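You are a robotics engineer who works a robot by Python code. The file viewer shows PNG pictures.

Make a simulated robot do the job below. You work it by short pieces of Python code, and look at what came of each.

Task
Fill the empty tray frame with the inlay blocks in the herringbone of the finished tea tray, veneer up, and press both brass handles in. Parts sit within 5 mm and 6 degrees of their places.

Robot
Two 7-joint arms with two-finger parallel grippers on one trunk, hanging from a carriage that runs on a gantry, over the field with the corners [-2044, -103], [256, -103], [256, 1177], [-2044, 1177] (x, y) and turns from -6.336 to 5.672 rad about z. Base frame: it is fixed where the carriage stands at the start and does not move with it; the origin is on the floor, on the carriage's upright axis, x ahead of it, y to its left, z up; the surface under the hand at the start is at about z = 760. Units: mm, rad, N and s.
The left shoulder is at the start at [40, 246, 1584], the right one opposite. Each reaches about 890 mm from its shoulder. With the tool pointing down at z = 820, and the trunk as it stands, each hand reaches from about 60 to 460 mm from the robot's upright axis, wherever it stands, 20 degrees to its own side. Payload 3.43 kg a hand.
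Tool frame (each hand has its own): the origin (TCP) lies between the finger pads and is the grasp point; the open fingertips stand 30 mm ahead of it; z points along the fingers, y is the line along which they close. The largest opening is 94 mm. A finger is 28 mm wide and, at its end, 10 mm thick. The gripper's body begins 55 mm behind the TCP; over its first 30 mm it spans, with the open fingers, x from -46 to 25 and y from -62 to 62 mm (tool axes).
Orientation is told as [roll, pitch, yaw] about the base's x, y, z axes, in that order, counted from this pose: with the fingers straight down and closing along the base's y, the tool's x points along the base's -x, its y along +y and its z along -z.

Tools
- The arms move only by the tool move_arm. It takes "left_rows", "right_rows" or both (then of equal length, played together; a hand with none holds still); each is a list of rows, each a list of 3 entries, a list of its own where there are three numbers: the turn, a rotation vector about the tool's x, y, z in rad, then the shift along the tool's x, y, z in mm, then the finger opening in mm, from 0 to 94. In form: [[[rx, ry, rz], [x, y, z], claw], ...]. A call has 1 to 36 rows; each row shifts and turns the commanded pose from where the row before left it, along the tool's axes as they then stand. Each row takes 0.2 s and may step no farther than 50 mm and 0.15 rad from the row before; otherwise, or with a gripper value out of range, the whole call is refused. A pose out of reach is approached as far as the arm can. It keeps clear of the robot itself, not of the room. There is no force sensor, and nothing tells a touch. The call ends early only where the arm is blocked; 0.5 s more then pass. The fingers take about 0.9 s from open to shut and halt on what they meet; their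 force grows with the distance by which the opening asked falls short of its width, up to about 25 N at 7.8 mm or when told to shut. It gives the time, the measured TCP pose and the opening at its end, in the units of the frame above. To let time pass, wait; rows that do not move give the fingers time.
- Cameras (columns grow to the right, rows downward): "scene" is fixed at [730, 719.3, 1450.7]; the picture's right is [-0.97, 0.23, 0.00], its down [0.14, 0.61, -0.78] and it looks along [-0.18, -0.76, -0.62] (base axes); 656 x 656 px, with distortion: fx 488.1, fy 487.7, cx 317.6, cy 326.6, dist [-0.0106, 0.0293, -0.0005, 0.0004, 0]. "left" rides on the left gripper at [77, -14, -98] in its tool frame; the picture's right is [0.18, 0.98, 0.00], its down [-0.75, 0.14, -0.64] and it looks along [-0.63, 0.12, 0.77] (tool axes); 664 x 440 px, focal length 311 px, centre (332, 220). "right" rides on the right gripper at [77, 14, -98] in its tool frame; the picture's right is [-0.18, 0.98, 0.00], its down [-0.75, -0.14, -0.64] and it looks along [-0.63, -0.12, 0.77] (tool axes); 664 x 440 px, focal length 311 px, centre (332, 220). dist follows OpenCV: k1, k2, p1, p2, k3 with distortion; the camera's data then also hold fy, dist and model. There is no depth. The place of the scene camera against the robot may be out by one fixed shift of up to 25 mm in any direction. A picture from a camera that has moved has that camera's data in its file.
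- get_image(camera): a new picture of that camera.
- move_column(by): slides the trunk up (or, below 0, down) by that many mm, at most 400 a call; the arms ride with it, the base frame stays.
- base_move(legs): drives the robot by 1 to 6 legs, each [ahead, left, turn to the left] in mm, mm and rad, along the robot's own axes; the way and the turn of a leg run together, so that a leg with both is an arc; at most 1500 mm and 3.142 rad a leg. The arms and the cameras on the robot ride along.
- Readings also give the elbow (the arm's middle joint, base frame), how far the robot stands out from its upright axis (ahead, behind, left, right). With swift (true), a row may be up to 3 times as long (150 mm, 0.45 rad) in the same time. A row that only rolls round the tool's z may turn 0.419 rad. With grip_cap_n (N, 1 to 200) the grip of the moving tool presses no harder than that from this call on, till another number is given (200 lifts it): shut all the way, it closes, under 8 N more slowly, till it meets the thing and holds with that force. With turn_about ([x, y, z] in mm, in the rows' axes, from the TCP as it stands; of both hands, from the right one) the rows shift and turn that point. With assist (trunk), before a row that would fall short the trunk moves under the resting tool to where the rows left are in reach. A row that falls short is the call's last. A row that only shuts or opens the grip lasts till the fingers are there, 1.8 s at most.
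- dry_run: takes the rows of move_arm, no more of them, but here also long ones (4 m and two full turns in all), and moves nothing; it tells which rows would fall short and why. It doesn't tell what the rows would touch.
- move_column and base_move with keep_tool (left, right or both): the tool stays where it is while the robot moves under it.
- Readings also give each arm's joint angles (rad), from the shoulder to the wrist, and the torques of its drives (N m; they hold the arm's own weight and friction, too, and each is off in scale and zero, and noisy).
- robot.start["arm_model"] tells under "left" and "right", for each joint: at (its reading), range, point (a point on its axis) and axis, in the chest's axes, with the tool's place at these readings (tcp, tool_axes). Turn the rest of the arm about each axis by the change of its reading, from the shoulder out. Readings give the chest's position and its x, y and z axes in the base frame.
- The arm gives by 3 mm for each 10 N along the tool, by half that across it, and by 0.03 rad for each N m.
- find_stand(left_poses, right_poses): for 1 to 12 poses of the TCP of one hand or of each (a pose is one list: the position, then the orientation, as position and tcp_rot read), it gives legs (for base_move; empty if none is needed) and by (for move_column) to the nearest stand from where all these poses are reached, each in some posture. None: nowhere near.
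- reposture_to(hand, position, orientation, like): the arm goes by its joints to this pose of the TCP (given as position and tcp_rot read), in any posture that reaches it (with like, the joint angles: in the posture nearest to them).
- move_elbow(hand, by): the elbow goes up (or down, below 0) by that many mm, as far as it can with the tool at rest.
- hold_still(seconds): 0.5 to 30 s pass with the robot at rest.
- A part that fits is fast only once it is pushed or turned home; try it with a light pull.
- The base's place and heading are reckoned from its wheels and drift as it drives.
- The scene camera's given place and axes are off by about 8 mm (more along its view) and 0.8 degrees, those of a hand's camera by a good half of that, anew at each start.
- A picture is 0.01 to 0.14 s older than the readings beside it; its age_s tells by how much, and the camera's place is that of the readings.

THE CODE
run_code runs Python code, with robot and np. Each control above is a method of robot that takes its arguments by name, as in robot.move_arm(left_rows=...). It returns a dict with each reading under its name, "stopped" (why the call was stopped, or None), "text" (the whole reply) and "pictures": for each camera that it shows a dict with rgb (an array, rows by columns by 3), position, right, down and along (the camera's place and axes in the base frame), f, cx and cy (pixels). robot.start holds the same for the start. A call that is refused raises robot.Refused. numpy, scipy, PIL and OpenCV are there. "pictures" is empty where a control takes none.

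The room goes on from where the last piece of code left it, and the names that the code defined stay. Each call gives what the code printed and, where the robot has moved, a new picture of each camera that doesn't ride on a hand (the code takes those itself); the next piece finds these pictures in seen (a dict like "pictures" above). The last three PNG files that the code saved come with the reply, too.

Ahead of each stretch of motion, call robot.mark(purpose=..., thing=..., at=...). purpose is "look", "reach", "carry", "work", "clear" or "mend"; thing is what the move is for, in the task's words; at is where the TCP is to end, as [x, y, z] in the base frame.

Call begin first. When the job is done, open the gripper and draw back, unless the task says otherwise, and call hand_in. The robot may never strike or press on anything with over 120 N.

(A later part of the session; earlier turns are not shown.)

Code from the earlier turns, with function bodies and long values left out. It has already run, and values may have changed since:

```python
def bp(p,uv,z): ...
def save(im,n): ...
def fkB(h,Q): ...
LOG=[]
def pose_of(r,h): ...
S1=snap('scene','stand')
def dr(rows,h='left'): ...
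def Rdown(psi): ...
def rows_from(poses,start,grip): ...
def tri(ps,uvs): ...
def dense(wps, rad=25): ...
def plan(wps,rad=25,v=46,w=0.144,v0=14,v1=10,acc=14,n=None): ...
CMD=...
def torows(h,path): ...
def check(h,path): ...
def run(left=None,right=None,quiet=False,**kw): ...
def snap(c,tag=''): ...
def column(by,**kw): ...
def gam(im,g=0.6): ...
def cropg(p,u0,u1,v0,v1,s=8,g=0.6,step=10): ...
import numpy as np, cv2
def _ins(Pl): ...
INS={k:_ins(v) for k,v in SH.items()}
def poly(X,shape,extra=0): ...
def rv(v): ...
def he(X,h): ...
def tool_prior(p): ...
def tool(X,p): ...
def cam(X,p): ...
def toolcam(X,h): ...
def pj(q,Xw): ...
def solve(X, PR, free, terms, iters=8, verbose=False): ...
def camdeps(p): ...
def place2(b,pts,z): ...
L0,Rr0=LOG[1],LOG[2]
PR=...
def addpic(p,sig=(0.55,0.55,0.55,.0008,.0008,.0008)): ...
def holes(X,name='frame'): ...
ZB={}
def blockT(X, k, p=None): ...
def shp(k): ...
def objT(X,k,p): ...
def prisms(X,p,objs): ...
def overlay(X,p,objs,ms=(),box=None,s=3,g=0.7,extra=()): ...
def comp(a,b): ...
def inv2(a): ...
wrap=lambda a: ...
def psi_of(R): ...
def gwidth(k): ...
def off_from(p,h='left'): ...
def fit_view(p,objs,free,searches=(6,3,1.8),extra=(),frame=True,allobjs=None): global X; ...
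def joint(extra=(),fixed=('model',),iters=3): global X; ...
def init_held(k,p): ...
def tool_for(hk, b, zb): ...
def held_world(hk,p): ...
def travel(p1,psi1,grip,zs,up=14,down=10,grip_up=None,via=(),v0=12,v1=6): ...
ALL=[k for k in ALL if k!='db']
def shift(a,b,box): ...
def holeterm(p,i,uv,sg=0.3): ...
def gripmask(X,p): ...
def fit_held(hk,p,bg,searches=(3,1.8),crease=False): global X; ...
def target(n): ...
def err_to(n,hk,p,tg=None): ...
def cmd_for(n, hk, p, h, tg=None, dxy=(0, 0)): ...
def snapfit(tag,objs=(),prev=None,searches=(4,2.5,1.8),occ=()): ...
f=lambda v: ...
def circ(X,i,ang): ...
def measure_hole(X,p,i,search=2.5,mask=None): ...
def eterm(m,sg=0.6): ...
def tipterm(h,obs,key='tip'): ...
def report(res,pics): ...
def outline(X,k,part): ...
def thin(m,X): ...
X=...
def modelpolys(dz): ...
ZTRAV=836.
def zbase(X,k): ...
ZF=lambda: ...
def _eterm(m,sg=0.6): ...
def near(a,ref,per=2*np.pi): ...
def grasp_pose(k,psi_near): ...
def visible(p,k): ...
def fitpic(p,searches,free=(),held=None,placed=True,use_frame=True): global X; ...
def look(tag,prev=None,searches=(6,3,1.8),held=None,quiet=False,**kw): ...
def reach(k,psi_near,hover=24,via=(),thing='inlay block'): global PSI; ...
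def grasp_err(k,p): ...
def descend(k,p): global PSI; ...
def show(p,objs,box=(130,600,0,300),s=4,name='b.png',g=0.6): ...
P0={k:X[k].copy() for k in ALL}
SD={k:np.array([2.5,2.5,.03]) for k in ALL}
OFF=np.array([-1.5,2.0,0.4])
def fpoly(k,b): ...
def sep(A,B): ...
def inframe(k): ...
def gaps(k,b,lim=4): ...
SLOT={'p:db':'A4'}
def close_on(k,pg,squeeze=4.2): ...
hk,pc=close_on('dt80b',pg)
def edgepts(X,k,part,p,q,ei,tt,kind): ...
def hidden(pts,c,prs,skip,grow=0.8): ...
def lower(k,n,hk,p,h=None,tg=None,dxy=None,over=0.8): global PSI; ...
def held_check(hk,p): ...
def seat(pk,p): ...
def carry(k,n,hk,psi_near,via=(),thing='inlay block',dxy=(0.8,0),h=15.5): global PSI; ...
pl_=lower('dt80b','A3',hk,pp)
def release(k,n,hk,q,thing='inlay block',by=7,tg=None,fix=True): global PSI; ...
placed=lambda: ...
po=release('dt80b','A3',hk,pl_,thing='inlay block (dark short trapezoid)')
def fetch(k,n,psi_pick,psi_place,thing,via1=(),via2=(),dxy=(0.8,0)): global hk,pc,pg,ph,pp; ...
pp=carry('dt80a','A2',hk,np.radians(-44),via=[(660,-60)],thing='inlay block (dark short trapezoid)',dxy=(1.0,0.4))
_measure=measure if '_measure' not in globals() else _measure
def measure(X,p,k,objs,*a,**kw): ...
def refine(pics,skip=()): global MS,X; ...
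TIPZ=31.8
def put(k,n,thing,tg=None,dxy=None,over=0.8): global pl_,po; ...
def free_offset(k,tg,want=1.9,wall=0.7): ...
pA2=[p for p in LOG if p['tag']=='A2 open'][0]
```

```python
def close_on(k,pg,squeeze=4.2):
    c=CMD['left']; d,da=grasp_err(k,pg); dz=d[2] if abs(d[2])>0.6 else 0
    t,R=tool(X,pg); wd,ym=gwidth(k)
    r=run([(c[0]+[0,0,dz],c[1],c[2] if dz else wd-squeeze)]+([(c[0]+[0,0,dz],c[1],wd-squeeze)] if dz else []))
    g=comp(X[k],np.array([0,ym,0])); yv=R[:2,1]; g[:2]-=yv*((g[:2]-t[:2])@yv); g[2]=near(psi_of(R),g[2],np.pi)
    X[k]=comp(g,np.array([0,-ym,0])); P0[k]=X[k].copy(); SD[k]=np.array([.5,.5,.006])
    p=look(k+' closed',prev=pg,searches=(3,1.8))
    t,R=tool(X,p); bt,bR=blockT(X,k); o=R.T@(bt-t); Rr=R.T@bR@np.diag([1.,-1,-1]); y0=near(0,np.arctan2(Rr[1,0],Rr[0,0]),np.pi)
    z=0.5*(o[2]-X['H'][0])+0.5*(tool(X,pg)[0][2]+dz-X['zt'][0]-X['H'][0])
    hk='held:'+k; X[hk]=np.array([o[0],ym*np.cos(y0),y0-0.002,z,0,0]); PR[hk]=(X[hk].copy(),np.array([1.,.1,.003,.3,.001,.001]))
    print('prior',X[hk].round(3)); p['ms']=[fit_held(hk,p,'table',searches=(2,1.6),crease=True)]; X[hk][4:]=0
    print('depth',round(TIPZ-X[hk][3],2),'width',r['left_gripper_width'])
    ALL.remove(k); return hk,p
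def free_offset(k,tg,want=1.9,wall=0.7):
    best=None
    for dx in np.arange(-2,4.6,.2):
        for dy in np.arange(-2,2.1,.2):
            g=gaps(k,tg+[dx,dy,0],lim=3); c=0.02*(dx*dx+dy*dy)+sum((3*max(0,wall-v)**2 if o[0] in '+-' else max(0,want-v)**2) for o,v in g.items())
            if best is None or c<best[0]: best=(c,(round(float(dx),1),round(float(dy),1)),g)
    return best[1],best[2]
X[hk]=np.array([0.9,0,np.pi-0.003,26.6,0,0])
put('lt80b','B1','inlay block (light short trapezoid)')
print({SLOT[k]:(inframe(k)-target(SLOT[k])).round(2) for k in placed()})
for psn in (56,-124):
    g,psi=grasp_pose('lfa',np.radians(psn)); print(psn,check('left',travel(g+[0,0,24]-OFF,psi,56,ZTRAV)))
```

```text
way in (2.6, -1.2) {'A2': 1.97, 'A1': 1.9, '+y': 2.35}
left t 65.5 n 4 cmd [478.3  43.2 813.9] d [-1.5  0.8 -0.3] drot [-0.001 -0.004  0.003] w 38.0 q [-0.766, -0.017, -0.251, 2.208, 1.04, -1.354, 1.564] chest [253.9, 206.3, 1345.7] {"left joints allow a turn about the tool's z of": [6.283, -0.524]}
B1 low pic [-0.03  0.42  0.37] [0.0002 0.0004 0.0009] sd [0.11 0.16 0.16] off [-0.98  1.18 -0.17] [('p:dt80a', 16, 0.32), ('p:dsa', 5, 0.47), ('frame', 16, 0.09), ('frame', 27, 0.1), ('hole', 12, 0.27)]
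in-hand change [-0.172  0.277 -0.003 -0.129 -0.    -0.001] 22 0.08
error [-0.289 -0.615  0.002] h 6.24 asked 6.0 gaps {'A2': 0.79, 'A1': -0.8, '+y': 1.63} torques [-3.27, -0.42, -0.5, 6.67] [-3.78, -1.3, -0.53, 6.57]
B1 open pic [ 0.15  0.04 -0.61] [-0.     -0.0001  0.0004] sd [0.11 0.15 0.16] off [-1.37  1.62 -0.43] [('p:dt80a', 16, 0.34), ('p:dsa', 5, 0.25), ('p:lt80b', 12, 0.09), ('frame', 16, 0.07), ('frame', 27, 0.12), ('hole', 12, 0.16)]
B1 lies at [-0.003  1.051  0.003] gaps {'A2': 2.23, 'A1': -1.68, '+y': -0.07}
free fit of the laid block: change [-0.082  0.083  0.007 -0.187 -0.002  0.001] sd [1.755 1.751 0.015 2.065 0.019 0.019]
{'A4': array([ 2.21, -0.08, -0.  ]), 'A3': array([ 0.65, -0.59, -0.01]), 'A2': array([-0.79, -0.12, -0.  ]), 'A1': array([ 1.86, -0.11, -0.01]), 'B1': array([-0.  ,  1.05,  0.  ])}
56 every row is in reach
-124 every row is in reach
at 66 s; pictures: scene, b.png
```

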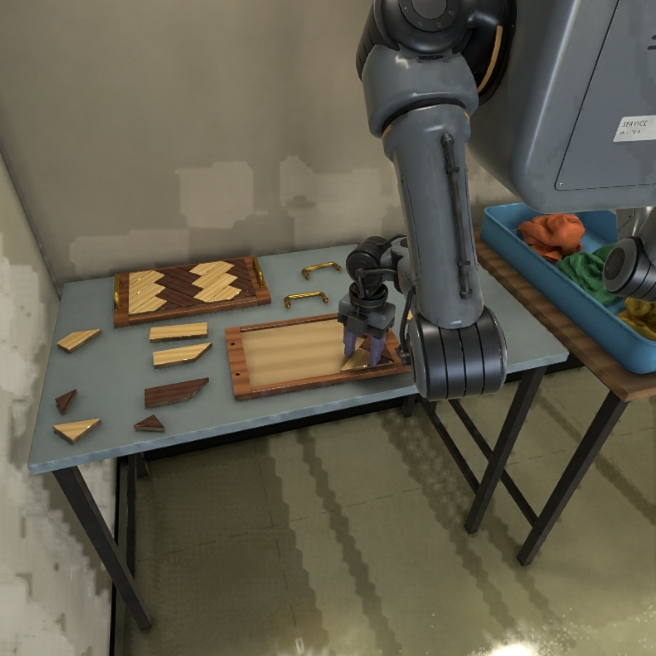

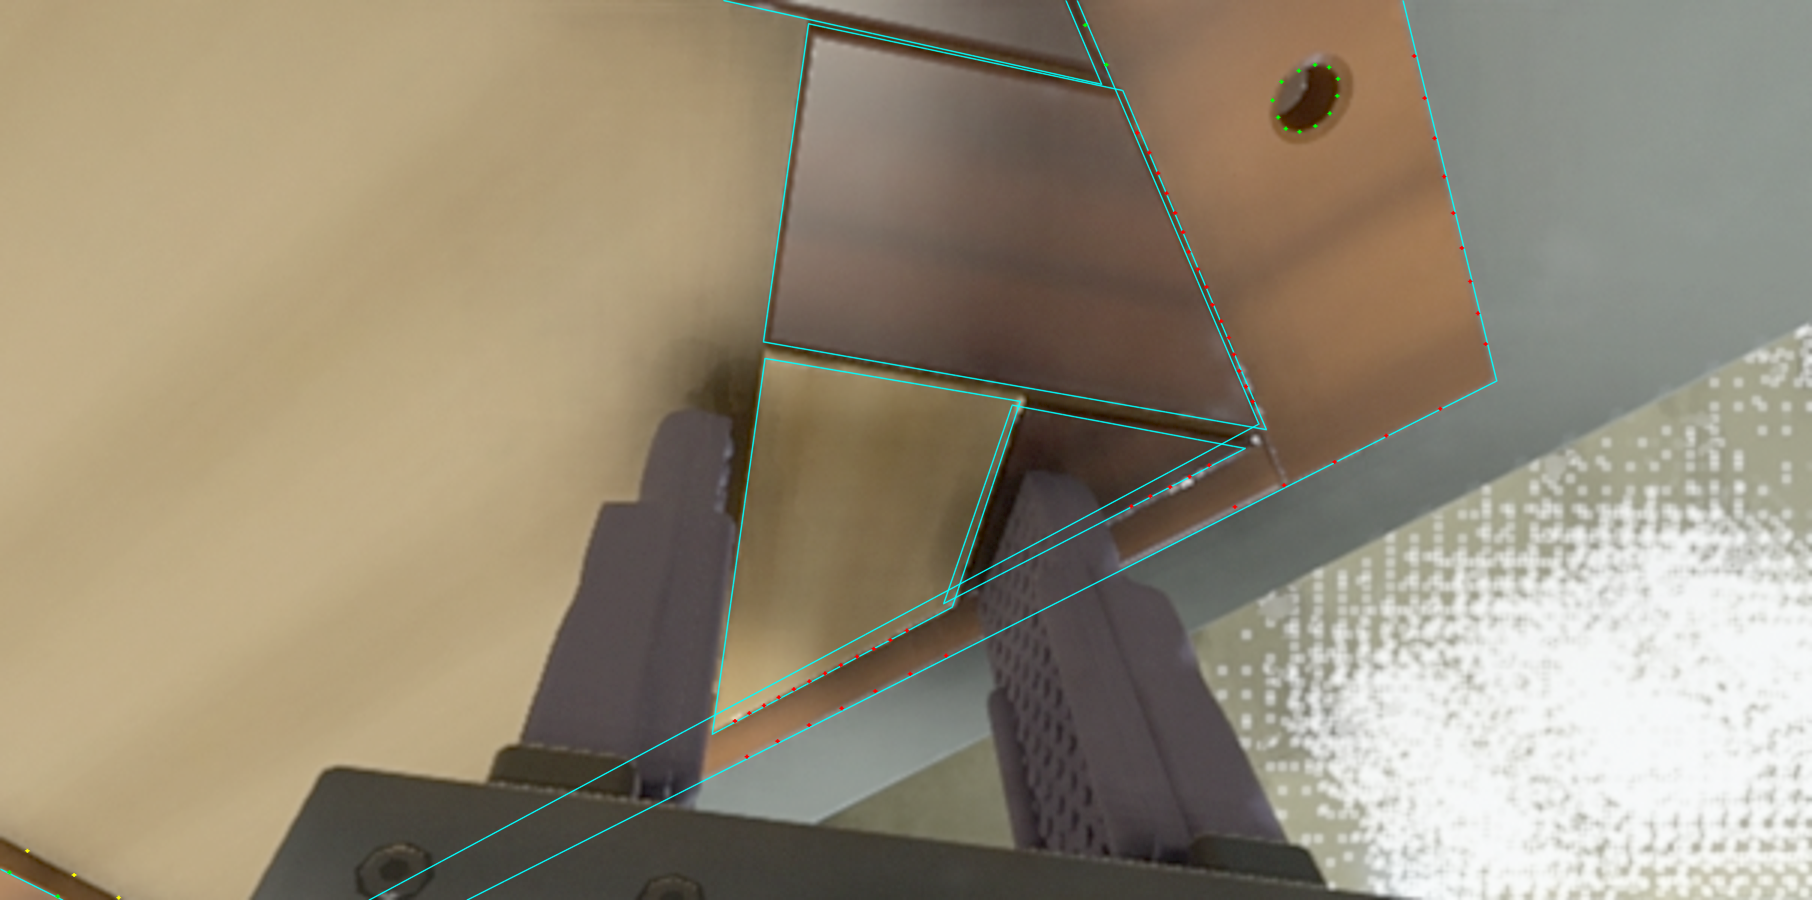

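```python
pB=[p for p in LOG if p['tag']=='B1 low'][0]
save(np.hstack([cropg(p,280,490,95,265,4,g=0.6) for p in (pB,po)]),'b.png')
S=snap('scene'); save(overlay(X,S,[],box=(320,400,320,385),s=12),'a.png')
```

```text
at 66 s; pictures: b.png, a.png
```

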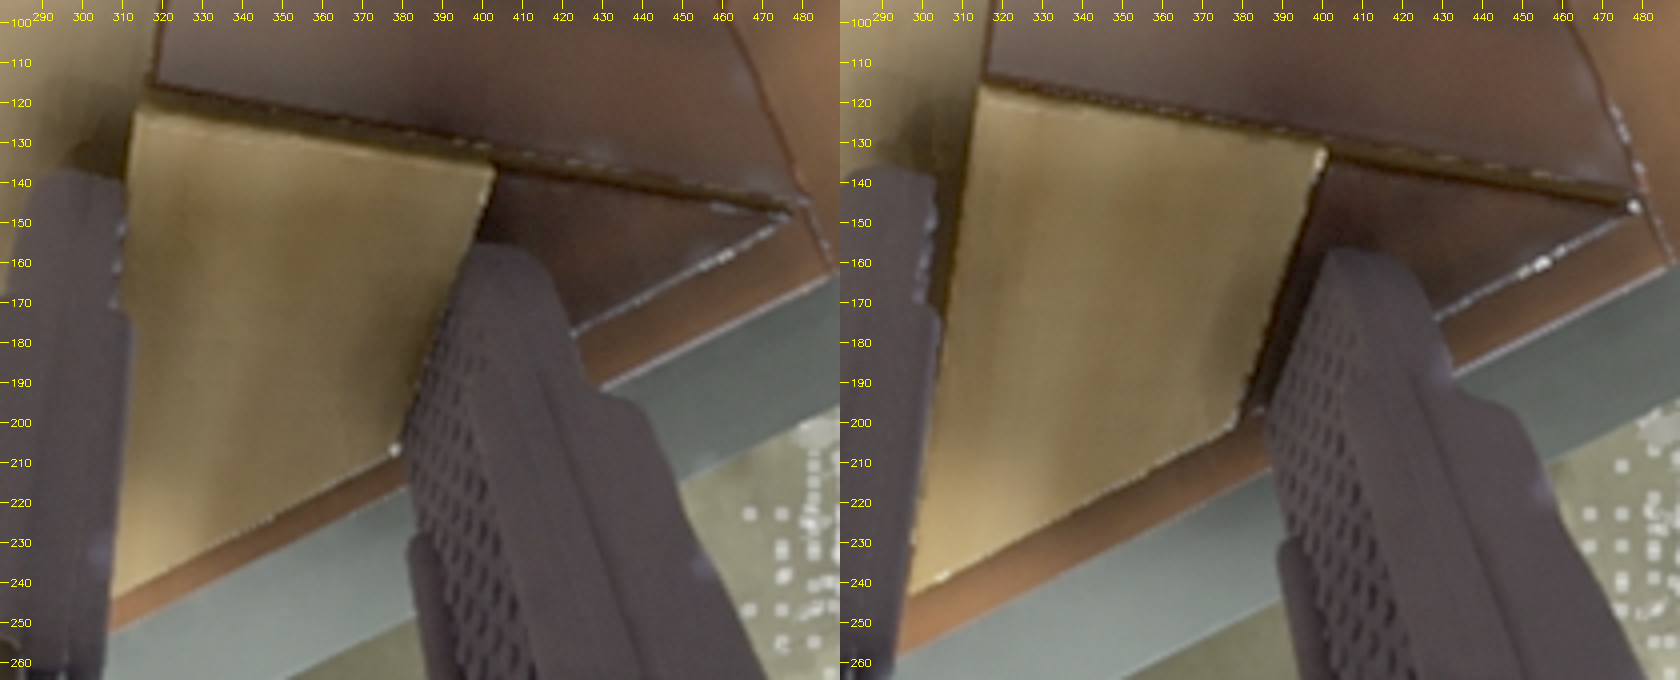

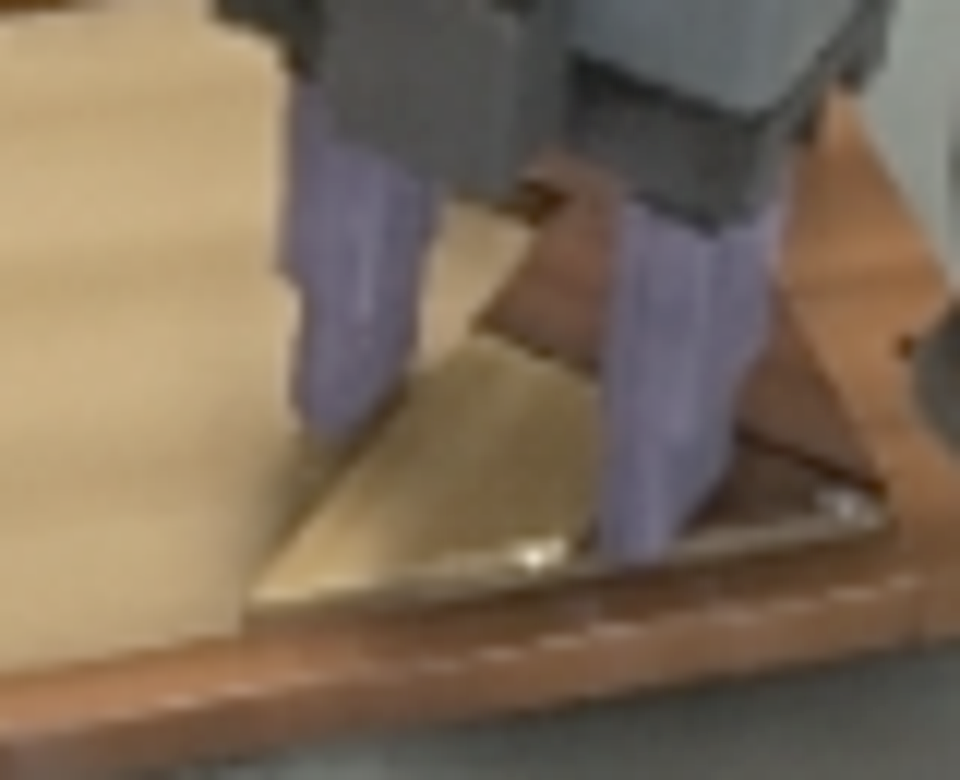

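```python
pics=[p for p in LOG if p['tag'] in('A2 open','A1 hover','A1 low','B1 hover')]
mm=[m for p in pics for m in p['ms'] if m['k']=='p:dt80a']
Xl,sd,res=solve(X,{'zp':([1.1],[3.])},['p:dt80a','zp'],[eterm(m) for m in mm],iters=6); print(Xl['zp'],sd,comp(inv2(X['frame']),Xl['p:dt80a'])-target('A2'))
def settle(new=None):
    ks=placed(); b0={k:inframe(k) for k in ks}; b={k:v.copy() for k,v in b0.items()}; ix,iy=X['fin']
    for it in range(40):
        moved=False
        for i,k in enumerate(ks):
            A=fpoly(k,b[k]); d=np.array([max(0,-ix-A[:,0].min())-max(0,A[:,0].max()-ix),max(0,-iy-A[:,1].min())-max(0,A[:,1].max()-iy)])
            if np.abs(d).max()>0.02: b[k][:2]+=d; moved=True
            for o in ks[i+1:]:
                if np.linalg.norm(b[k][:2]-b[o][:2])>130: continue
                A=fpoly(k,b[k]); B=fpoly(o,b[o]); best=(-1e9,None)
                for Pq,Q,sg in((A,B,1),(B,A,-1)):
                    e=np.roll(Pq,-1,0)-Pq; n=np.c_[e[:,1],-e[:,0]]/np.linalg.norm(e,axis=1)[:,None]; s_=((Q[None]-Pq[:,None])*n[:,None]).sum(2).min(1)
                    if s_.max()>best[0]: best=(s_.max(),sg*n[s_.argmax()])
                if best[0]<-0.02:
                    w=0.1 if o==new else 0.9 if k==new else 0.5
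                    b[o][:2]-=best[1]*best[0]*w; b[k][:2]+=best[1]*best[0]*(1-w); moved=True
        if not moved: break
    for k in ks:
        X[k]=comp(X['frame'],b[k]); P0[k]=X[k].copy()
        if np.abs(b[k]-b0[k]).max()>0.2: SD[k]=np.array([.6,.6,.008])
    print('map',{SLOT[k]:[round(float(v),1) for v in (b[k]-target(SLOT[k]))[:2]] for k in ks})
X['p:lt80b']=comp(X['frame'],target('B1')+[-0.2,0.3,0.002]); X['p:dt80a']=Xl['p:dt80a'].copy()
settle('p:lt80b')
```

```text
[0.97989528] {'p:dt80a': array([0.06443275, 0.06289884, 0.0017852 ]), 'zp': array([0.10528834])} [-0.06534383  0.10749327 -0.0007651 ]
map {'A4': [2.1, -0.2], 'A3': [0.8, -0.5], 'A2': [-0.1, 0.1], 'A1': [1.1, 0.7], 'B1': [-0.1, 0.2]}
at 66 s; pictures: none, as the robot has not moved
```

```python
OFFP=np.array([-1.1,1.4,-0.2]); OFF=np.array([-1.0,1.2,0.])
fetch('lfa','B2',56,46,'inlay block (full light block)',dxy=(2.0,0.0))
```

```text
left t 69.0 n 9 cmd [ 292.7 -105.9  821.5] d [-1.5  0.5 -0.3] drot [-0.    -0.004  0.003] w 58.3 q [0.026, 0.187, -0.951, 1.785, 1.002, -1.721, 2.573] chest [253.8, 207.3, 1345.2] {"left joints allow a turn about the tool's z of": [5.76, -0.698]}
lfa hover pic [ 0.6  -0.45  0.22] [-0.0001  0.     -0.0016] sd [0.38 0.23 0.33] off [-1.42  0.83 -0.28] [('dt120a', 10, 0.07), ('lfa', 38, 0.11), ('p:db', 11, 0.83), ('frame', 22, 0.1), ('frame', 31, 0.23)]
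block moved in the fit by [ 0.012 -0.155  0.002]
left t 70.2 n 3 cmd [ 293.2 -105.7  797.8] d [-0.9  0.4 -0.9] drot [ 0.    -0.005  0.006] w 51.2 q [-0.037, 0.12, -0.867, 1.714, 0.99, -1.628, 2.496] chest [253.9, 207.2, 1345.2] {"left joints allow a turn about the tool's z of": [6.283, -0.873]}
lfa grasp pic [0.28 0.7  0.23] [-0.0002 -0.0002  0.0004] sd [0.35 0.23 0.3 ] off [-0.59  0.74 -0.9 ] [('dt120a', 4, 0.02), ('lfa', 43, 0.13), ('p:db', 16, 0.47), ('frame', 18, 0.23), ('frame', 27, 0.14)]
grasp error [-0.72  0.4   0.62] -0.0047
left t 71.3 n 2 cmd [ 293.2 -105.7  798.4] d [-0.8  0.3  0.1] drot [ 0.    -0.005  0.006] w 38.1 q [-0.033, 0.122, -0.871, 1.717, 0.991, -1.632, 2.499] chest [253.8, 207.2, 1345.2] {"left joints allow a turn about the tool's z of": [6.283, -0.873]}
lfa closed pic [ 0.43 -0.02 -0.26] [-0.0003  0.0006 -0.0002] sd [0.33 0.23 0.31] off [-0.74  0.76 -0.55] [('lfa', 24, 0.07), ('p:db', 16, 0.37), ('frame', 18, 0.17), ('frame', 28, 0.16)]
prior [ 0.981 -0.    -3.144 26.571  0.     0.   ]
held:lfa [ 1.38   0.098 -3.142 26.309  0.     0.   ] [0.049 0.056 0.001 0.153 0.001 0.001] 62 0.14
depth 5.49 width 38.1
left t 73.9 n 10 cmd [507.   13.  822.8] d [-1.4 -0.3  0.2] drot [0.004 0.001 0.001] w 38.1 q [-0.653, 0.091, -0.232, 2.194, 1.168, -1.499, 1.497] chest [253.7, 207.3, 1345.2] {"left joints allow a turn about the tool's z of": [4.887, -1.745]}
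B2 hover pic [-0.31  0.63 -0.45] [ 0.0004  0.0004 -0.    ] sd [0.13 0.09 0.09] off [-1.29  0.5  -0.81] [('p:dt80b', 9, 0.3), ('p:dt80a', 13, 0.36), ('p:dsa', 11, 0.56), ('frame', 41, 0.17), ('frame', 30, 0.1), ('hole', 12, 0.33)]
in-hand change [ 0.256  0.347 -0.002 -0.034 -0.002  0.003] 52 0.09
error to place [ 1.729 -0.757  0.001] 14.88 [ 0.0019 -0.0038  1.    ] gaps there {'A3': 1.13, 'A2': 1.35, 'B1': 1.45, '+y': 1.41}
at 74 s; pictures: scene, a.png, b.png
```

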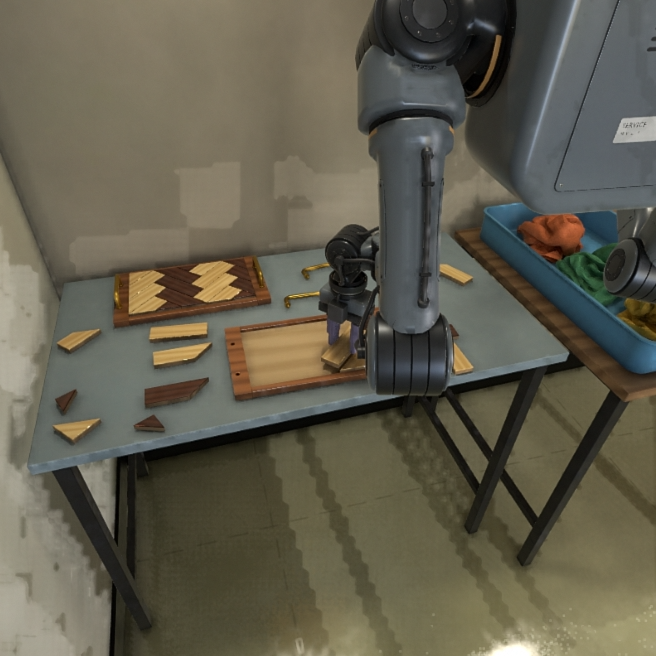

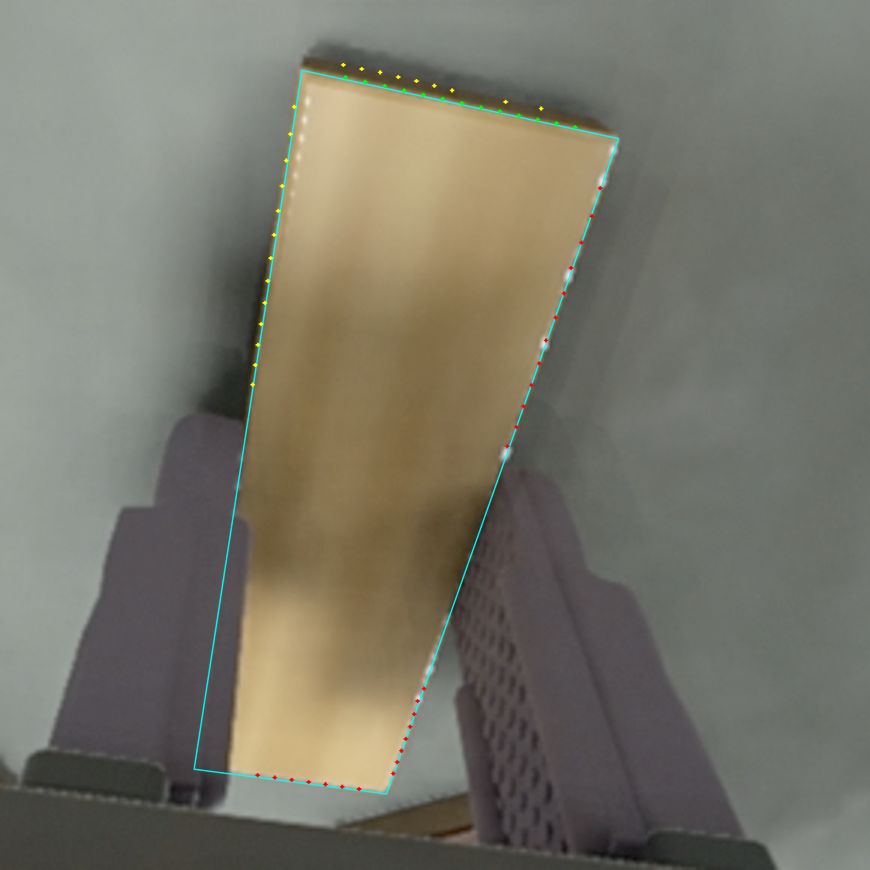

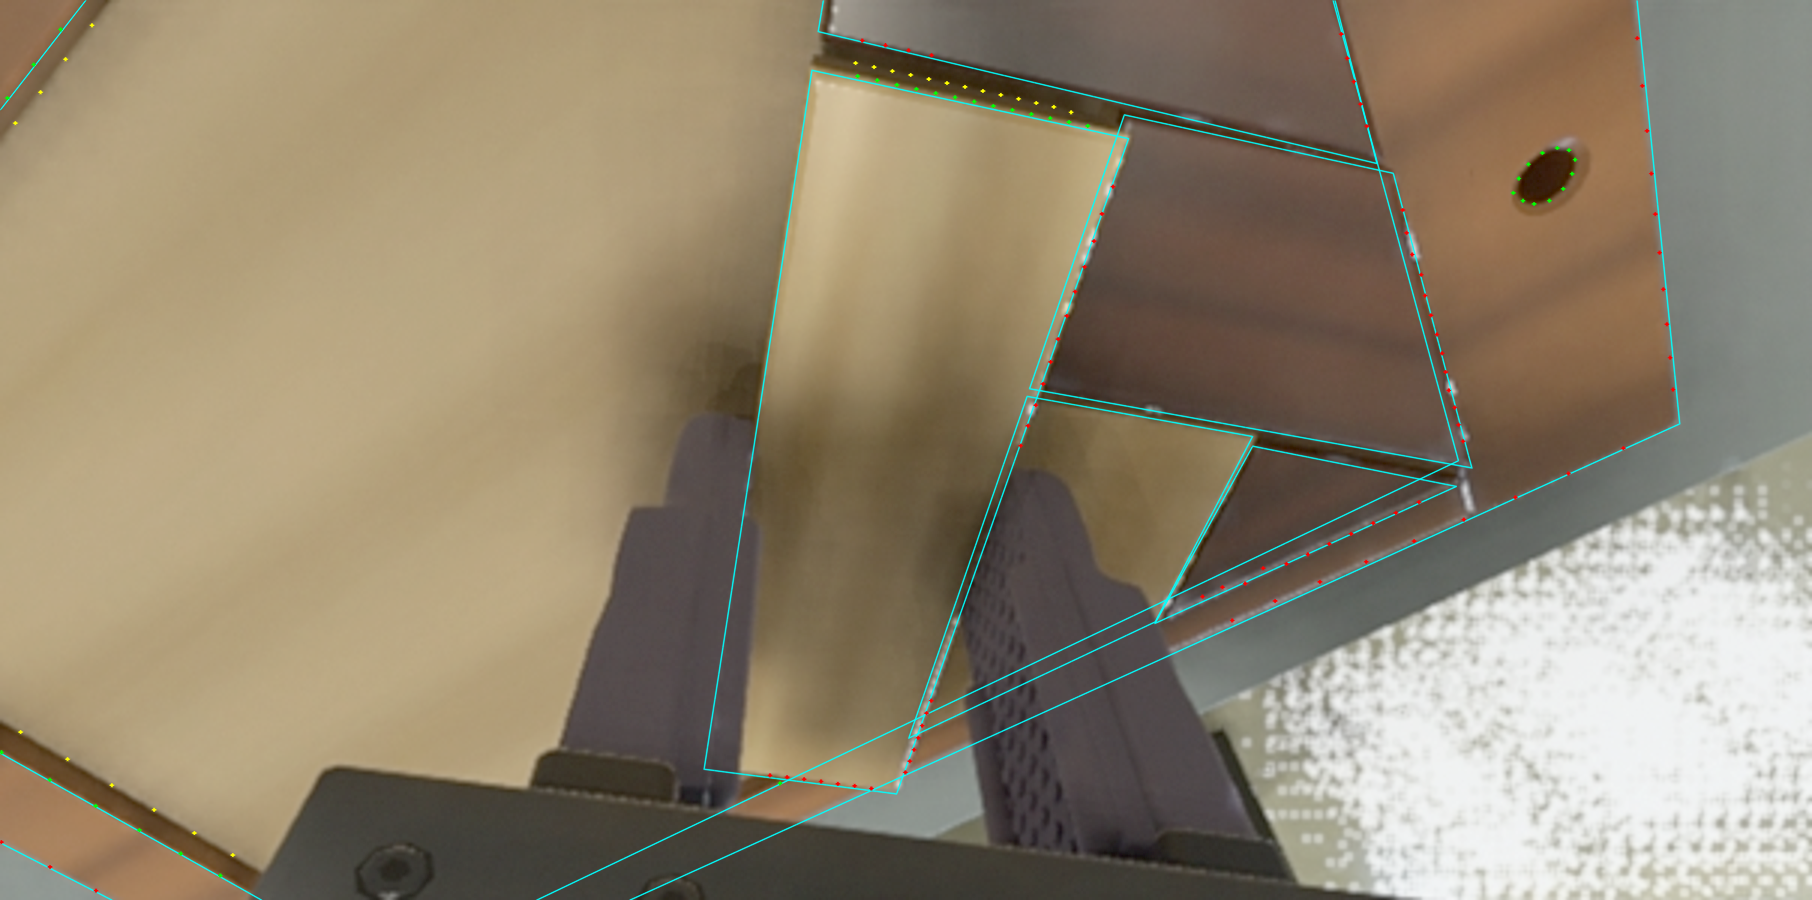

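```python
def measure(X,p,k,objs,*a,**kw):
    m=_measure(X,p,k,objs,*a,**kw)
    if m is None or ZB.get(k)!='floor': return m
    q=cam(X,p); P3=edgepts(X,k,'out',p,q,m['ei'],m['tt'],m['kd']); t,R=objT(X,'frame',p)
    keep=(np.abs(((P3-t)@R)[:,:2])<X['fin']-4).all(1)
    for o in objs:
        if o!=k and (ZB.get(o)=='floor' or o.startswith('held')):
            t,R=objT(X,o,p); a_=(P3-t)@R; Pl=poly(X,shp(o)); N=INS[shp(o)][1]
            if a_[:,2].mean()>-2: keep&=(a_[:,:2]@N.T-(Pl*N).sum(1)).max(1)>3.5
    for kk in ('ei','tt','kd','uv','nr','off','st'): m[kk]=m[kk][keep]
    return m if keep.any() else None
def setmap(**kw):
    for k in placed():
        if SLOT[k] in kw: X[k]=comp(X['frame'],target(SLOT[k])+np.r_[kw[SLOT[k]],0]); P0[k]=X[k].copy()
setmap(A2=(-0.05,0.1),A3=(0.7,-0.3),A1=(0.5,0.3),A4=(1.8,0.))
def put(k,n,thing,tg=None,dxy=None,over=0.8):
    global pl_,po
    pl_=lower(k,n,hk,pp,tg=tg,dxy=dxy,over=over); e,h,_=err_to(n,hk,pl_,tg); ch=pl_['hfit']-pp['hfit']
    if np.hypot(e[0],e[1])>1.6 or abs(h-(TIPZ-X[hk][3]+over))>0.9 or np.abs(ch[:4]).max()>0.9 or np.abs(ch[4:]).max()>0.015:
        show(pl_,[hk]+placed()+['frame']); raise RuntimeError('check before letting go: %s'%ch.round(3))
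    finish(k,n,thing,tg)
def finish(k,n,thing,tg=None):
    global po
    po=release(k,n,hk,pl_,thing=thing,tg=tg); settle('p:'+k)
    save(np.vstack([overlay(X,po,placed()+['frame'],po['ms'],box=(90,640,0,290),s=3,g=0.6),overlay(X,po,[],box=(90,640,0,290),s=3,g=0.6)]),'b.png')
def seat(pk,p): pass
put('lfa','B2','inlay block (full light block)',dxy=(2.0,-0.5))
```

```text
left t 75.1 n 4 cmd [505.2  13.7 814.3] d [ 0.5  1.  -0.2] drot [0.004 0.001 0.003] w 38.1 q [-0.656, 0.012, -0.185, 2.171, 1.148, -1.461, 1.433] chest [254.0, 207.3, 1345.2] {"left joints allow a turn about the tool's z of": [6.283, -1.92]}
B2 low pic [ 0.18 -0.23  0.37] [ 0.0002  0.0001 -0.0004] sd [0.13 0.09 0.09] off [ 0.11  1.15 -0.02] [('frame', 35, 0.1), ('frame', 28, 0.08), ('hole', 12, 0.2)]
in-hand change [ 0.204  0.335 -0.002  0.058 -0.     0.001] 39 0.1
error [1.411 0.678 0.002] h 7.08 asked 6.29 gaps {'A3': 2.07, 'A2': 1.6, 'B1': 1.99, '+y': 0.67} torques [-1.6, -0.25, 0.01, 6.91] [-2.25, -1.15, 0.15, 7.06]
B2 open pic [ 0.1  -0.57 -0.61] [ 0.0003  0.0004 -0.0002] sd [0.13 0.09 0.09] off [-0.99  0.74 -0.12] [('p:lfa', 8, 0.11), ('frame', 37, 0.11), ('frame', 28, 0.12), ('hole', 12, 0.23)]
B2 lies at [-0.231 -0.231 -0.001] gaps {'A3': 0.29, 'A2': 0.97, 'B1': 1.43, '+y': 1.67}
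map {'A4': [1.8, -0.0], 'A3': [0.7, -0.3], 'A2': [-0.1, 0.1], 'A1': [0.5, 0.3], 'B1': [-0.1, 0.2], 'B2': [-0.2, -0.2]}
at 76 s; pictures: scene, b.png
```

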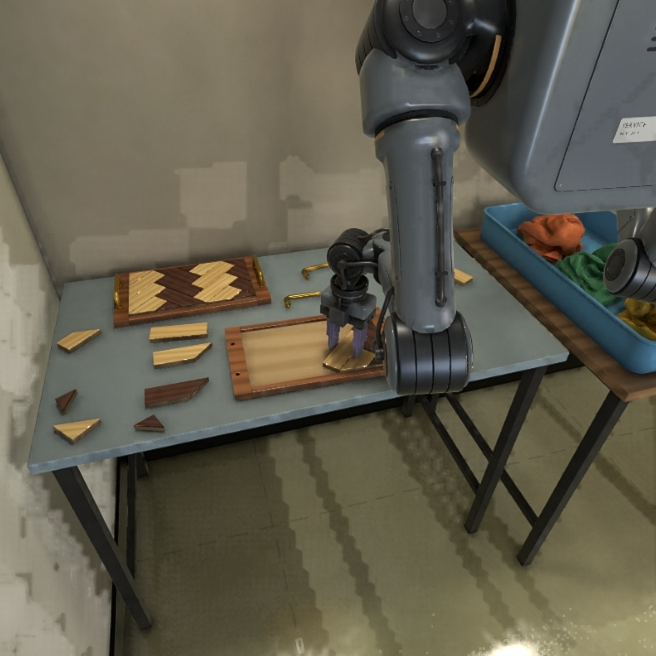

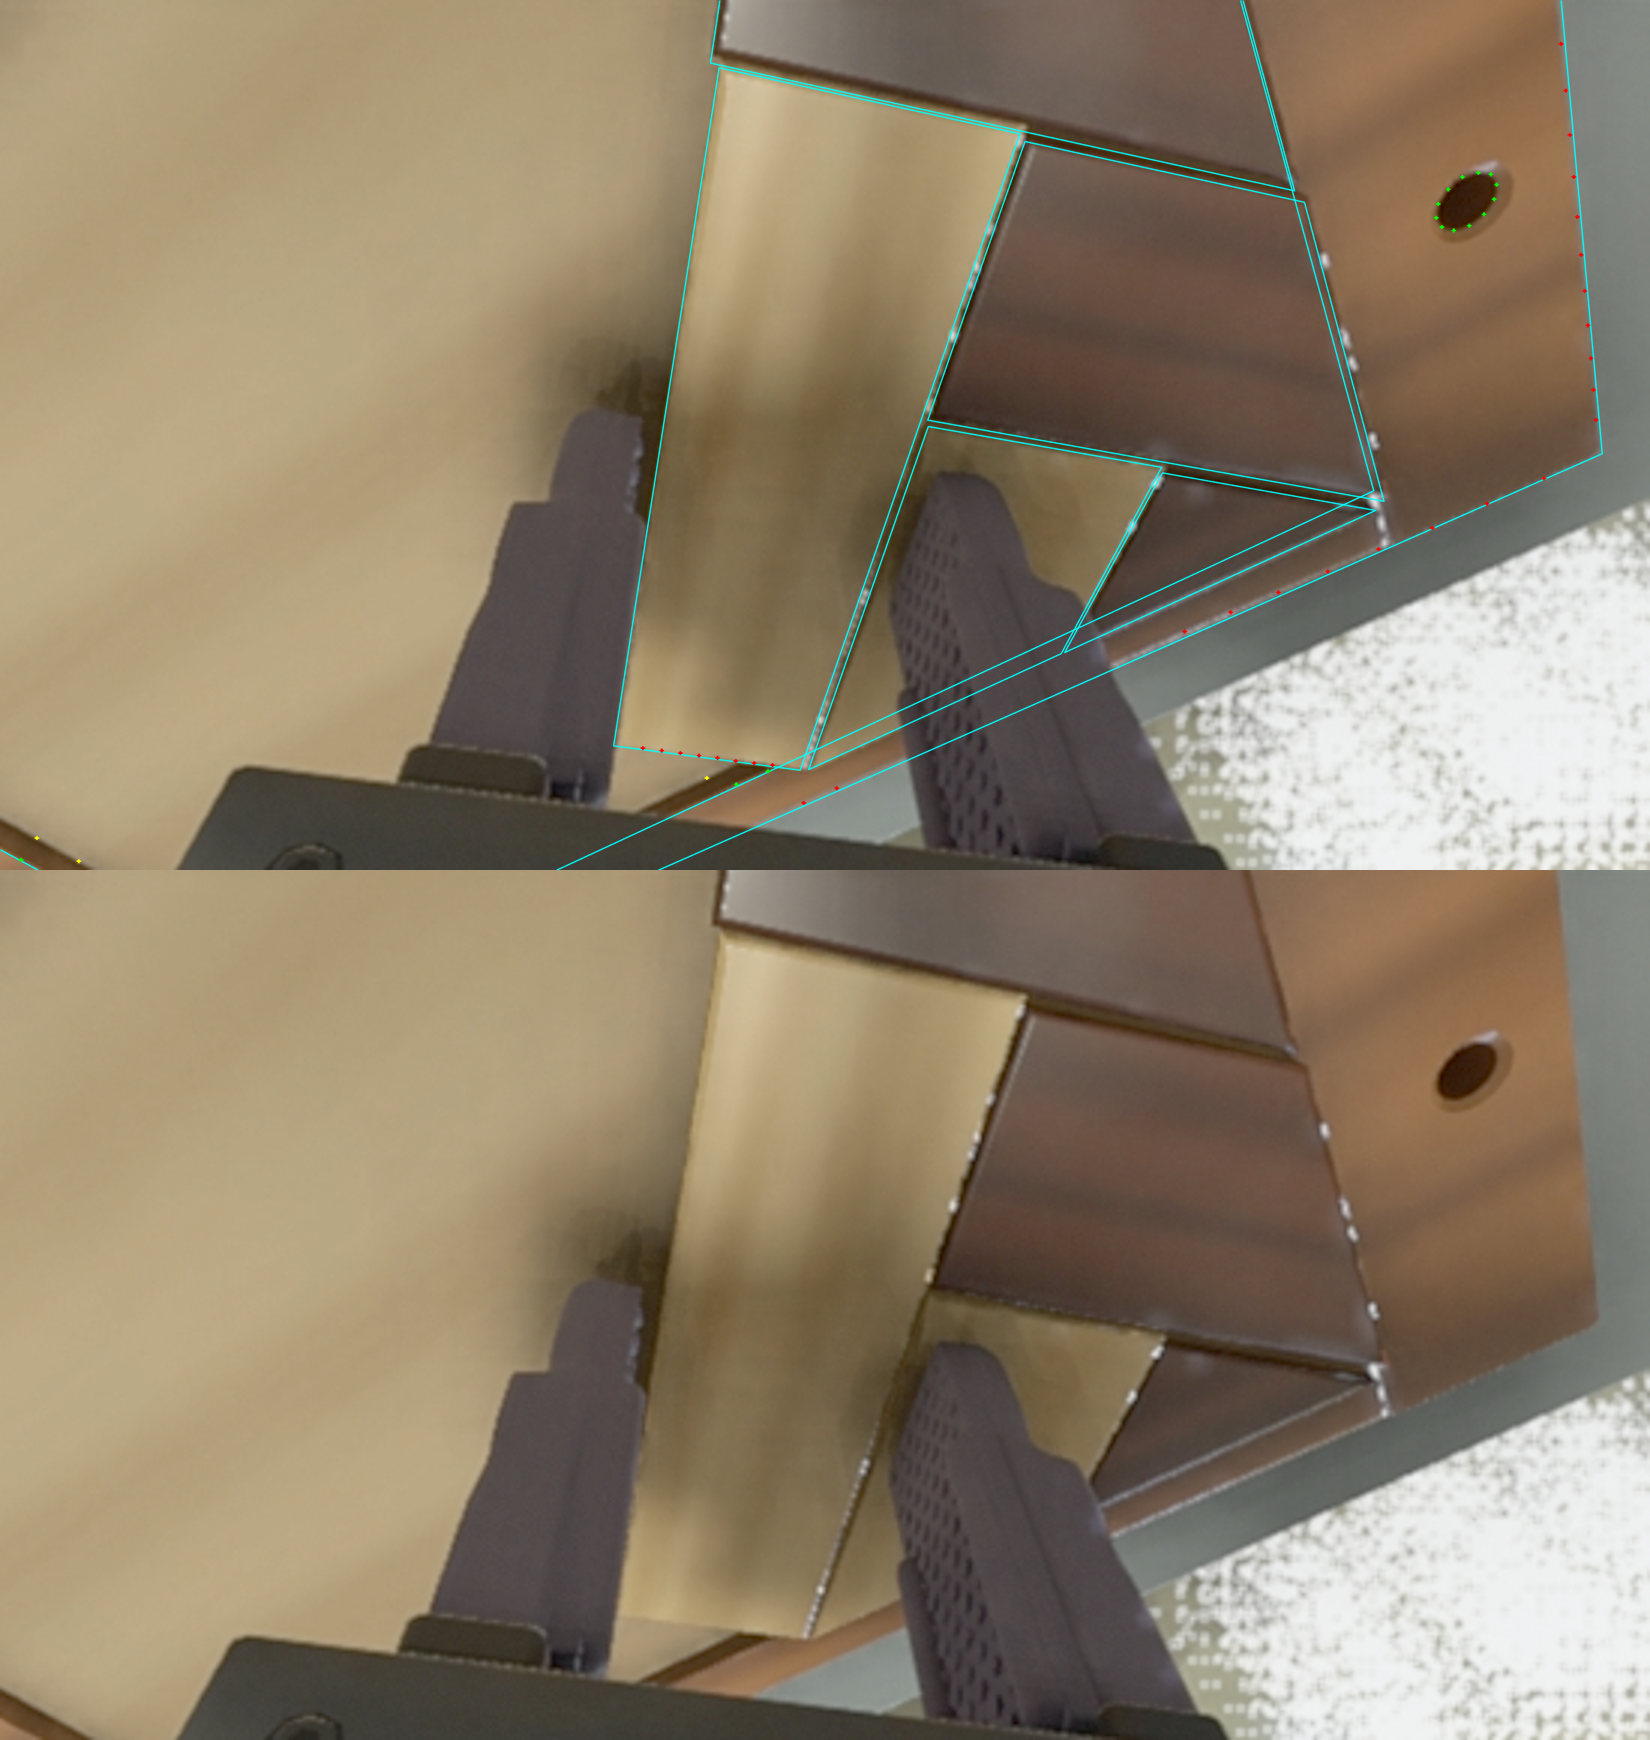

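```python
OFFP=np.array([-1.0,1.0,-0.4])
fetch('lfb','B3',-4,46,'inlay block (full light block)',dxy=(2.6,0.0))
```

```text
left t 79.2 n 12 cmd [ 833.  -132.1  821.5] d [-1.8  0.3  1. ] drot [ 0.001 -0.004 -0.002] w 58.2 q [0.077, 0.15, 0.766, 1.48, 0.628, -1.656, 0.154] chest [253.7, 207.3, 1345.2] {"left joints allow a turn about the tool's z of": [4.712, -3.491]}
lfb hover pic [ 0.44 -0.47 -0.09] [ 0.0003 -0.     -0.0003] sd [0.4  0.36 0.31] off [-1.84  0.24  0.33] [('dsb', 5, 0.1), ('dt120b', 32, 0.1), ('lt120b', 44, 0.15), ('lfb', 38, 0.12)]
block moved in the fit by [0.06  0.262 0.001]
left t 80.3 n 4 cmd [ 833.9 -130.8  797.2] d [-2.   0.6  1.2] drot [ 0.001 -0.004 -0.003] w 52.3 q [0.11, 0.127, 0.813, 1.408, 0.606, -1.578, 0.129] chest [253.8, 207.2, 1345.2] {"left joints allow a turn about the tool's z of": [5.76, -4.887]}
lfb grasp pic [ 0.42 -0.66 -0.61] [-0.0001  0.0001 -0.0003] sd [0.34 0.32 0.27] off [-0.98  0.7   0.5 ] [('dt120b', 23, 0.08), ('lt120b', 50, 0.13), ('lfb', 43, 0.18)]
grasp error [-0.89 -0.25 -0.18] 0.0017
left t 81.3 n 1 cmd [ 833.9 -130.8  797.2] d [-2.   0.6  1.2] drot [ 0.001 -0.004  0.006] w 38.4 q [0.11, 0.129, 0.812, 1.408, 0.611, -1.576, 0.134] chest [253.8, 207.2, 1345.2] {"left joints allow a turn about the tool's z of": [5.76, -4.887]}
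lfb closed pic [ 0.2  -0.29 -0.04] [ 0.0002  0.0001 -0.0005] sd [0.34 0.32 0.26] off [-0.96  0.68  0.5 ] [('dt120b', 24, 0.08), ('lt120b', 53, 0.12), ('lfb', 26, 0.07)]
prior [ 1.99  -0.     3.14  26.575  0.     0.   ]
held:lfb [ 2.501  0.114  3.14  26.029  0.     0.001] [0.046 0.057 0.001 0.155 0.001 0.001] 66 0.29
depth 5.77 width 38.4
left t 84.1 n 12 cmd [508.8 -42.4 822.8] d [ 0.  -0.2  0.2] drot [-0.001  0.001  0.005] w 38.4 q [-0.476, 0.199, -0.283, 2.101, 1.185, -1.614, 1.583] chest [254.3, 206.5, 1345.9] {"left joints allow a turn about the tool's z of": [4.538, -1.571]}
B3 hover pic [ 0.49  0.49 -0.01] [ 0.0002  0.0006 -0.0007] sd [0.14 0.06 0.1 ] off [0.16 0.81 0.24] [('lt120b', 16, 0.05), ('p:db', 10, 0.14), ('p:lfa', 3, 0.36), ('frame', 44, 0.1), ('frame', 66, 0.11)]
in-hand change [-0.049 -0.227  0.01  -0.066  0.005  0.007] 52 0.17
error to place [ 3.712 -0.209  0.005] 16.14 [0.0015 0.     1.    ] gaps there {'A4': 0.13, 'A3': 0.21, 'B2': 1.19, '-y': 1.41}
at 84 s; pictures: scene, a.png, b.png
```

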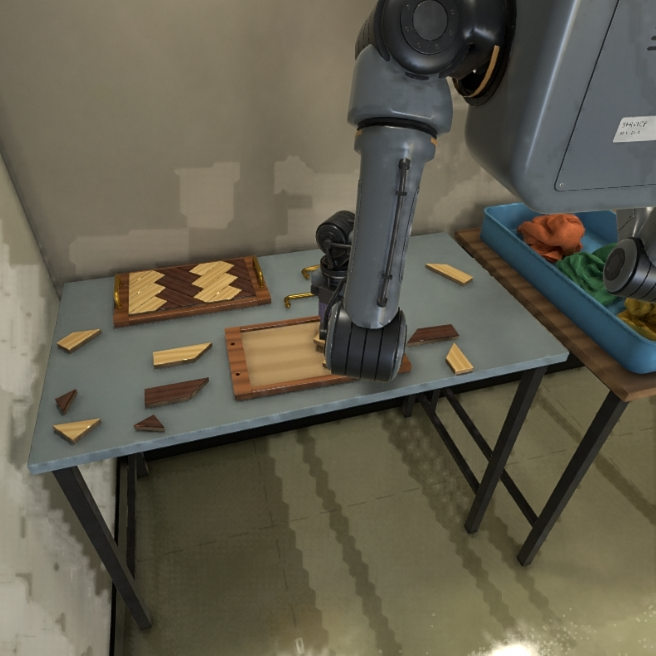

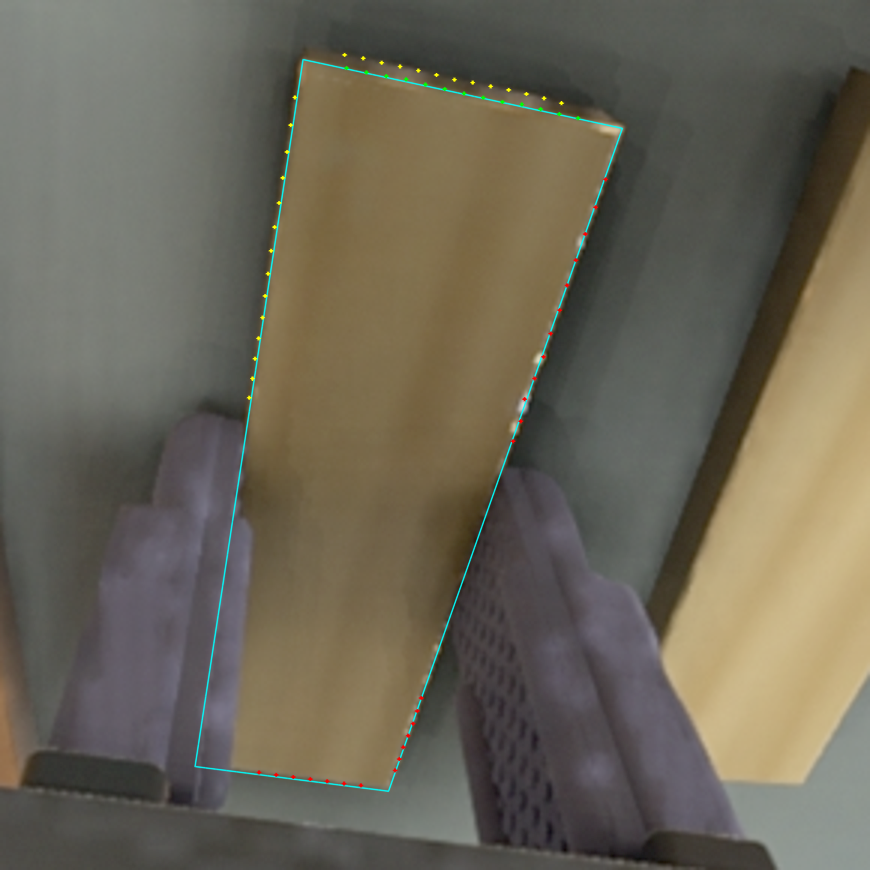

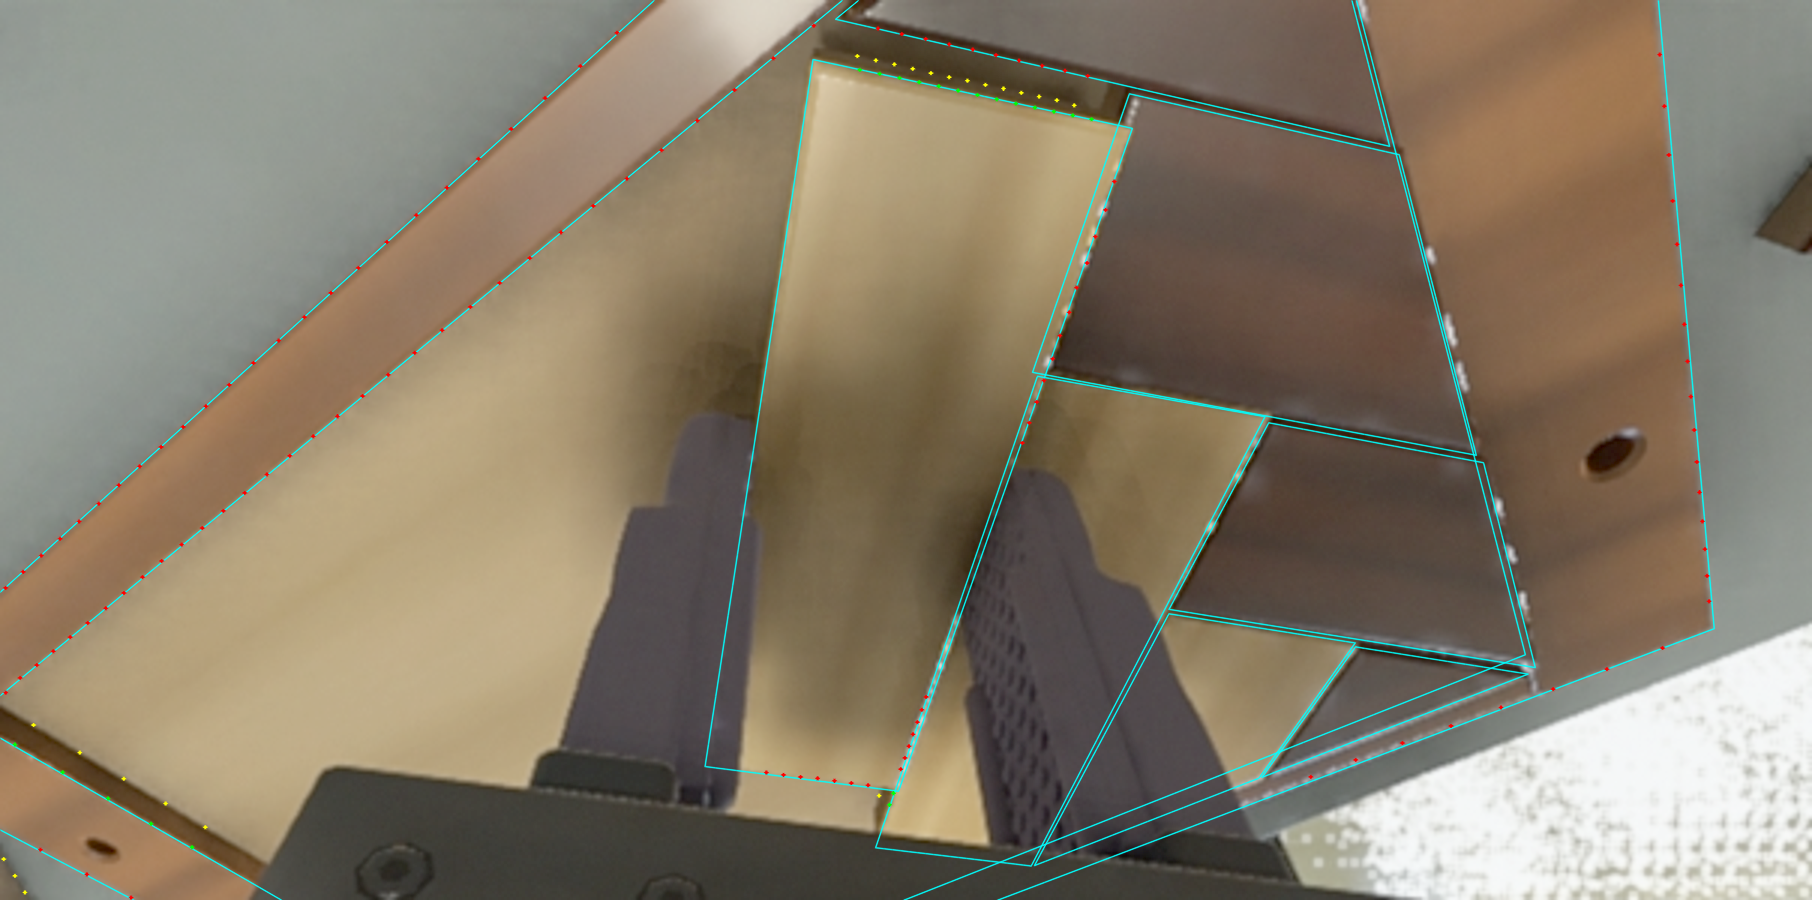

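```python
put('lfb','B3','inlay block (full light block)',dxy=(3.0,0.0))
g,psi=grasp_pose('lt80c',np.radians(44)); print(g,np.degrees(psi))
path=travel(g+[0,0,24]-OFF,psi,56,ZTRAV); print(check('left',path+[(g-OFF,Rdown(psi),52)]))
```

```text
left t 85.4 n 4 cmd [505.1 -42.2 813.2] d [-0.8  0.1 -1. ] drot [-0.001  0.001  0.006] w 38.4 q [-0.476, 0.143, -0.26, 2.07, 1.183, -1.576, 1.538] chest [254.2, 206.4, 1345.8] {"left joints allow a turn about the tool's z of": [5.061, -1.571]}
B3 low pic [-0.07 -0.35  0.26] [ 0.0003 -0.0001  0.0002] sd [0.13 0.05 0.1 ] off [-0.4   0.58 -0.1 ] [('lt120b', 14, 0.12), ('p:lfa', 3, 0.1), ('frame', 46, 0.13), ('frame', 65, 0.11)]
in-hand change [-0.109  0.298 -0.     0.089  0.     0.003] 39 0.07
error [-0.536 -0.265  0.002] h 6.23 asked 6.57 gaps {'A4': -0.48, 'A3': 0.06, 'B2': 1.08, '-y': 1.08} torques [0.95, 0.76, 0.63, 6.92] [0.3, 0.18, 0.8, 7.16]
B3 open pic [0.64 0.37 0.76] [ 0.0002 -0.     -0.0008] sd [0.13 0.05 0.1 ] off [-1.17  0.63 -0.26] [('lt120b', 15, 0.05), ('p:lfa', 5, 0.15), ('p:lfb', 9, 0.08), ('frame', 44, 0.12), ('frame', 66, 0.09)]
B3 lies at [ 0.225  0.224 -0.001] gaps {'A4': 0.47, 'A3': 0.14, 'B2': 1.25, '-y': 1.67}
map {'A4': [1.5, -0.3], 'A3': [0.7, -0.3], 'A2': [-0.1, 0.1], 'A1': [0.5, 0.3], 'B1': [-0.1, 0.2], 'B2': [-0.7, 0.2], 'B3': [0.2, 0.2]}
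[1045.73037876 -146.00661133  797.52073217] 45.504678993661024
left hand would fall short: row 16, 17 (row 16: the arm is stretched; short by 5.0 mm and 0.0 rad; the last pose is in reach with the trunk moved by -50.0 mm; with assist the robot looks for a place from which the rows are in reach)
at 86 s; pictures: scene, b.png
```

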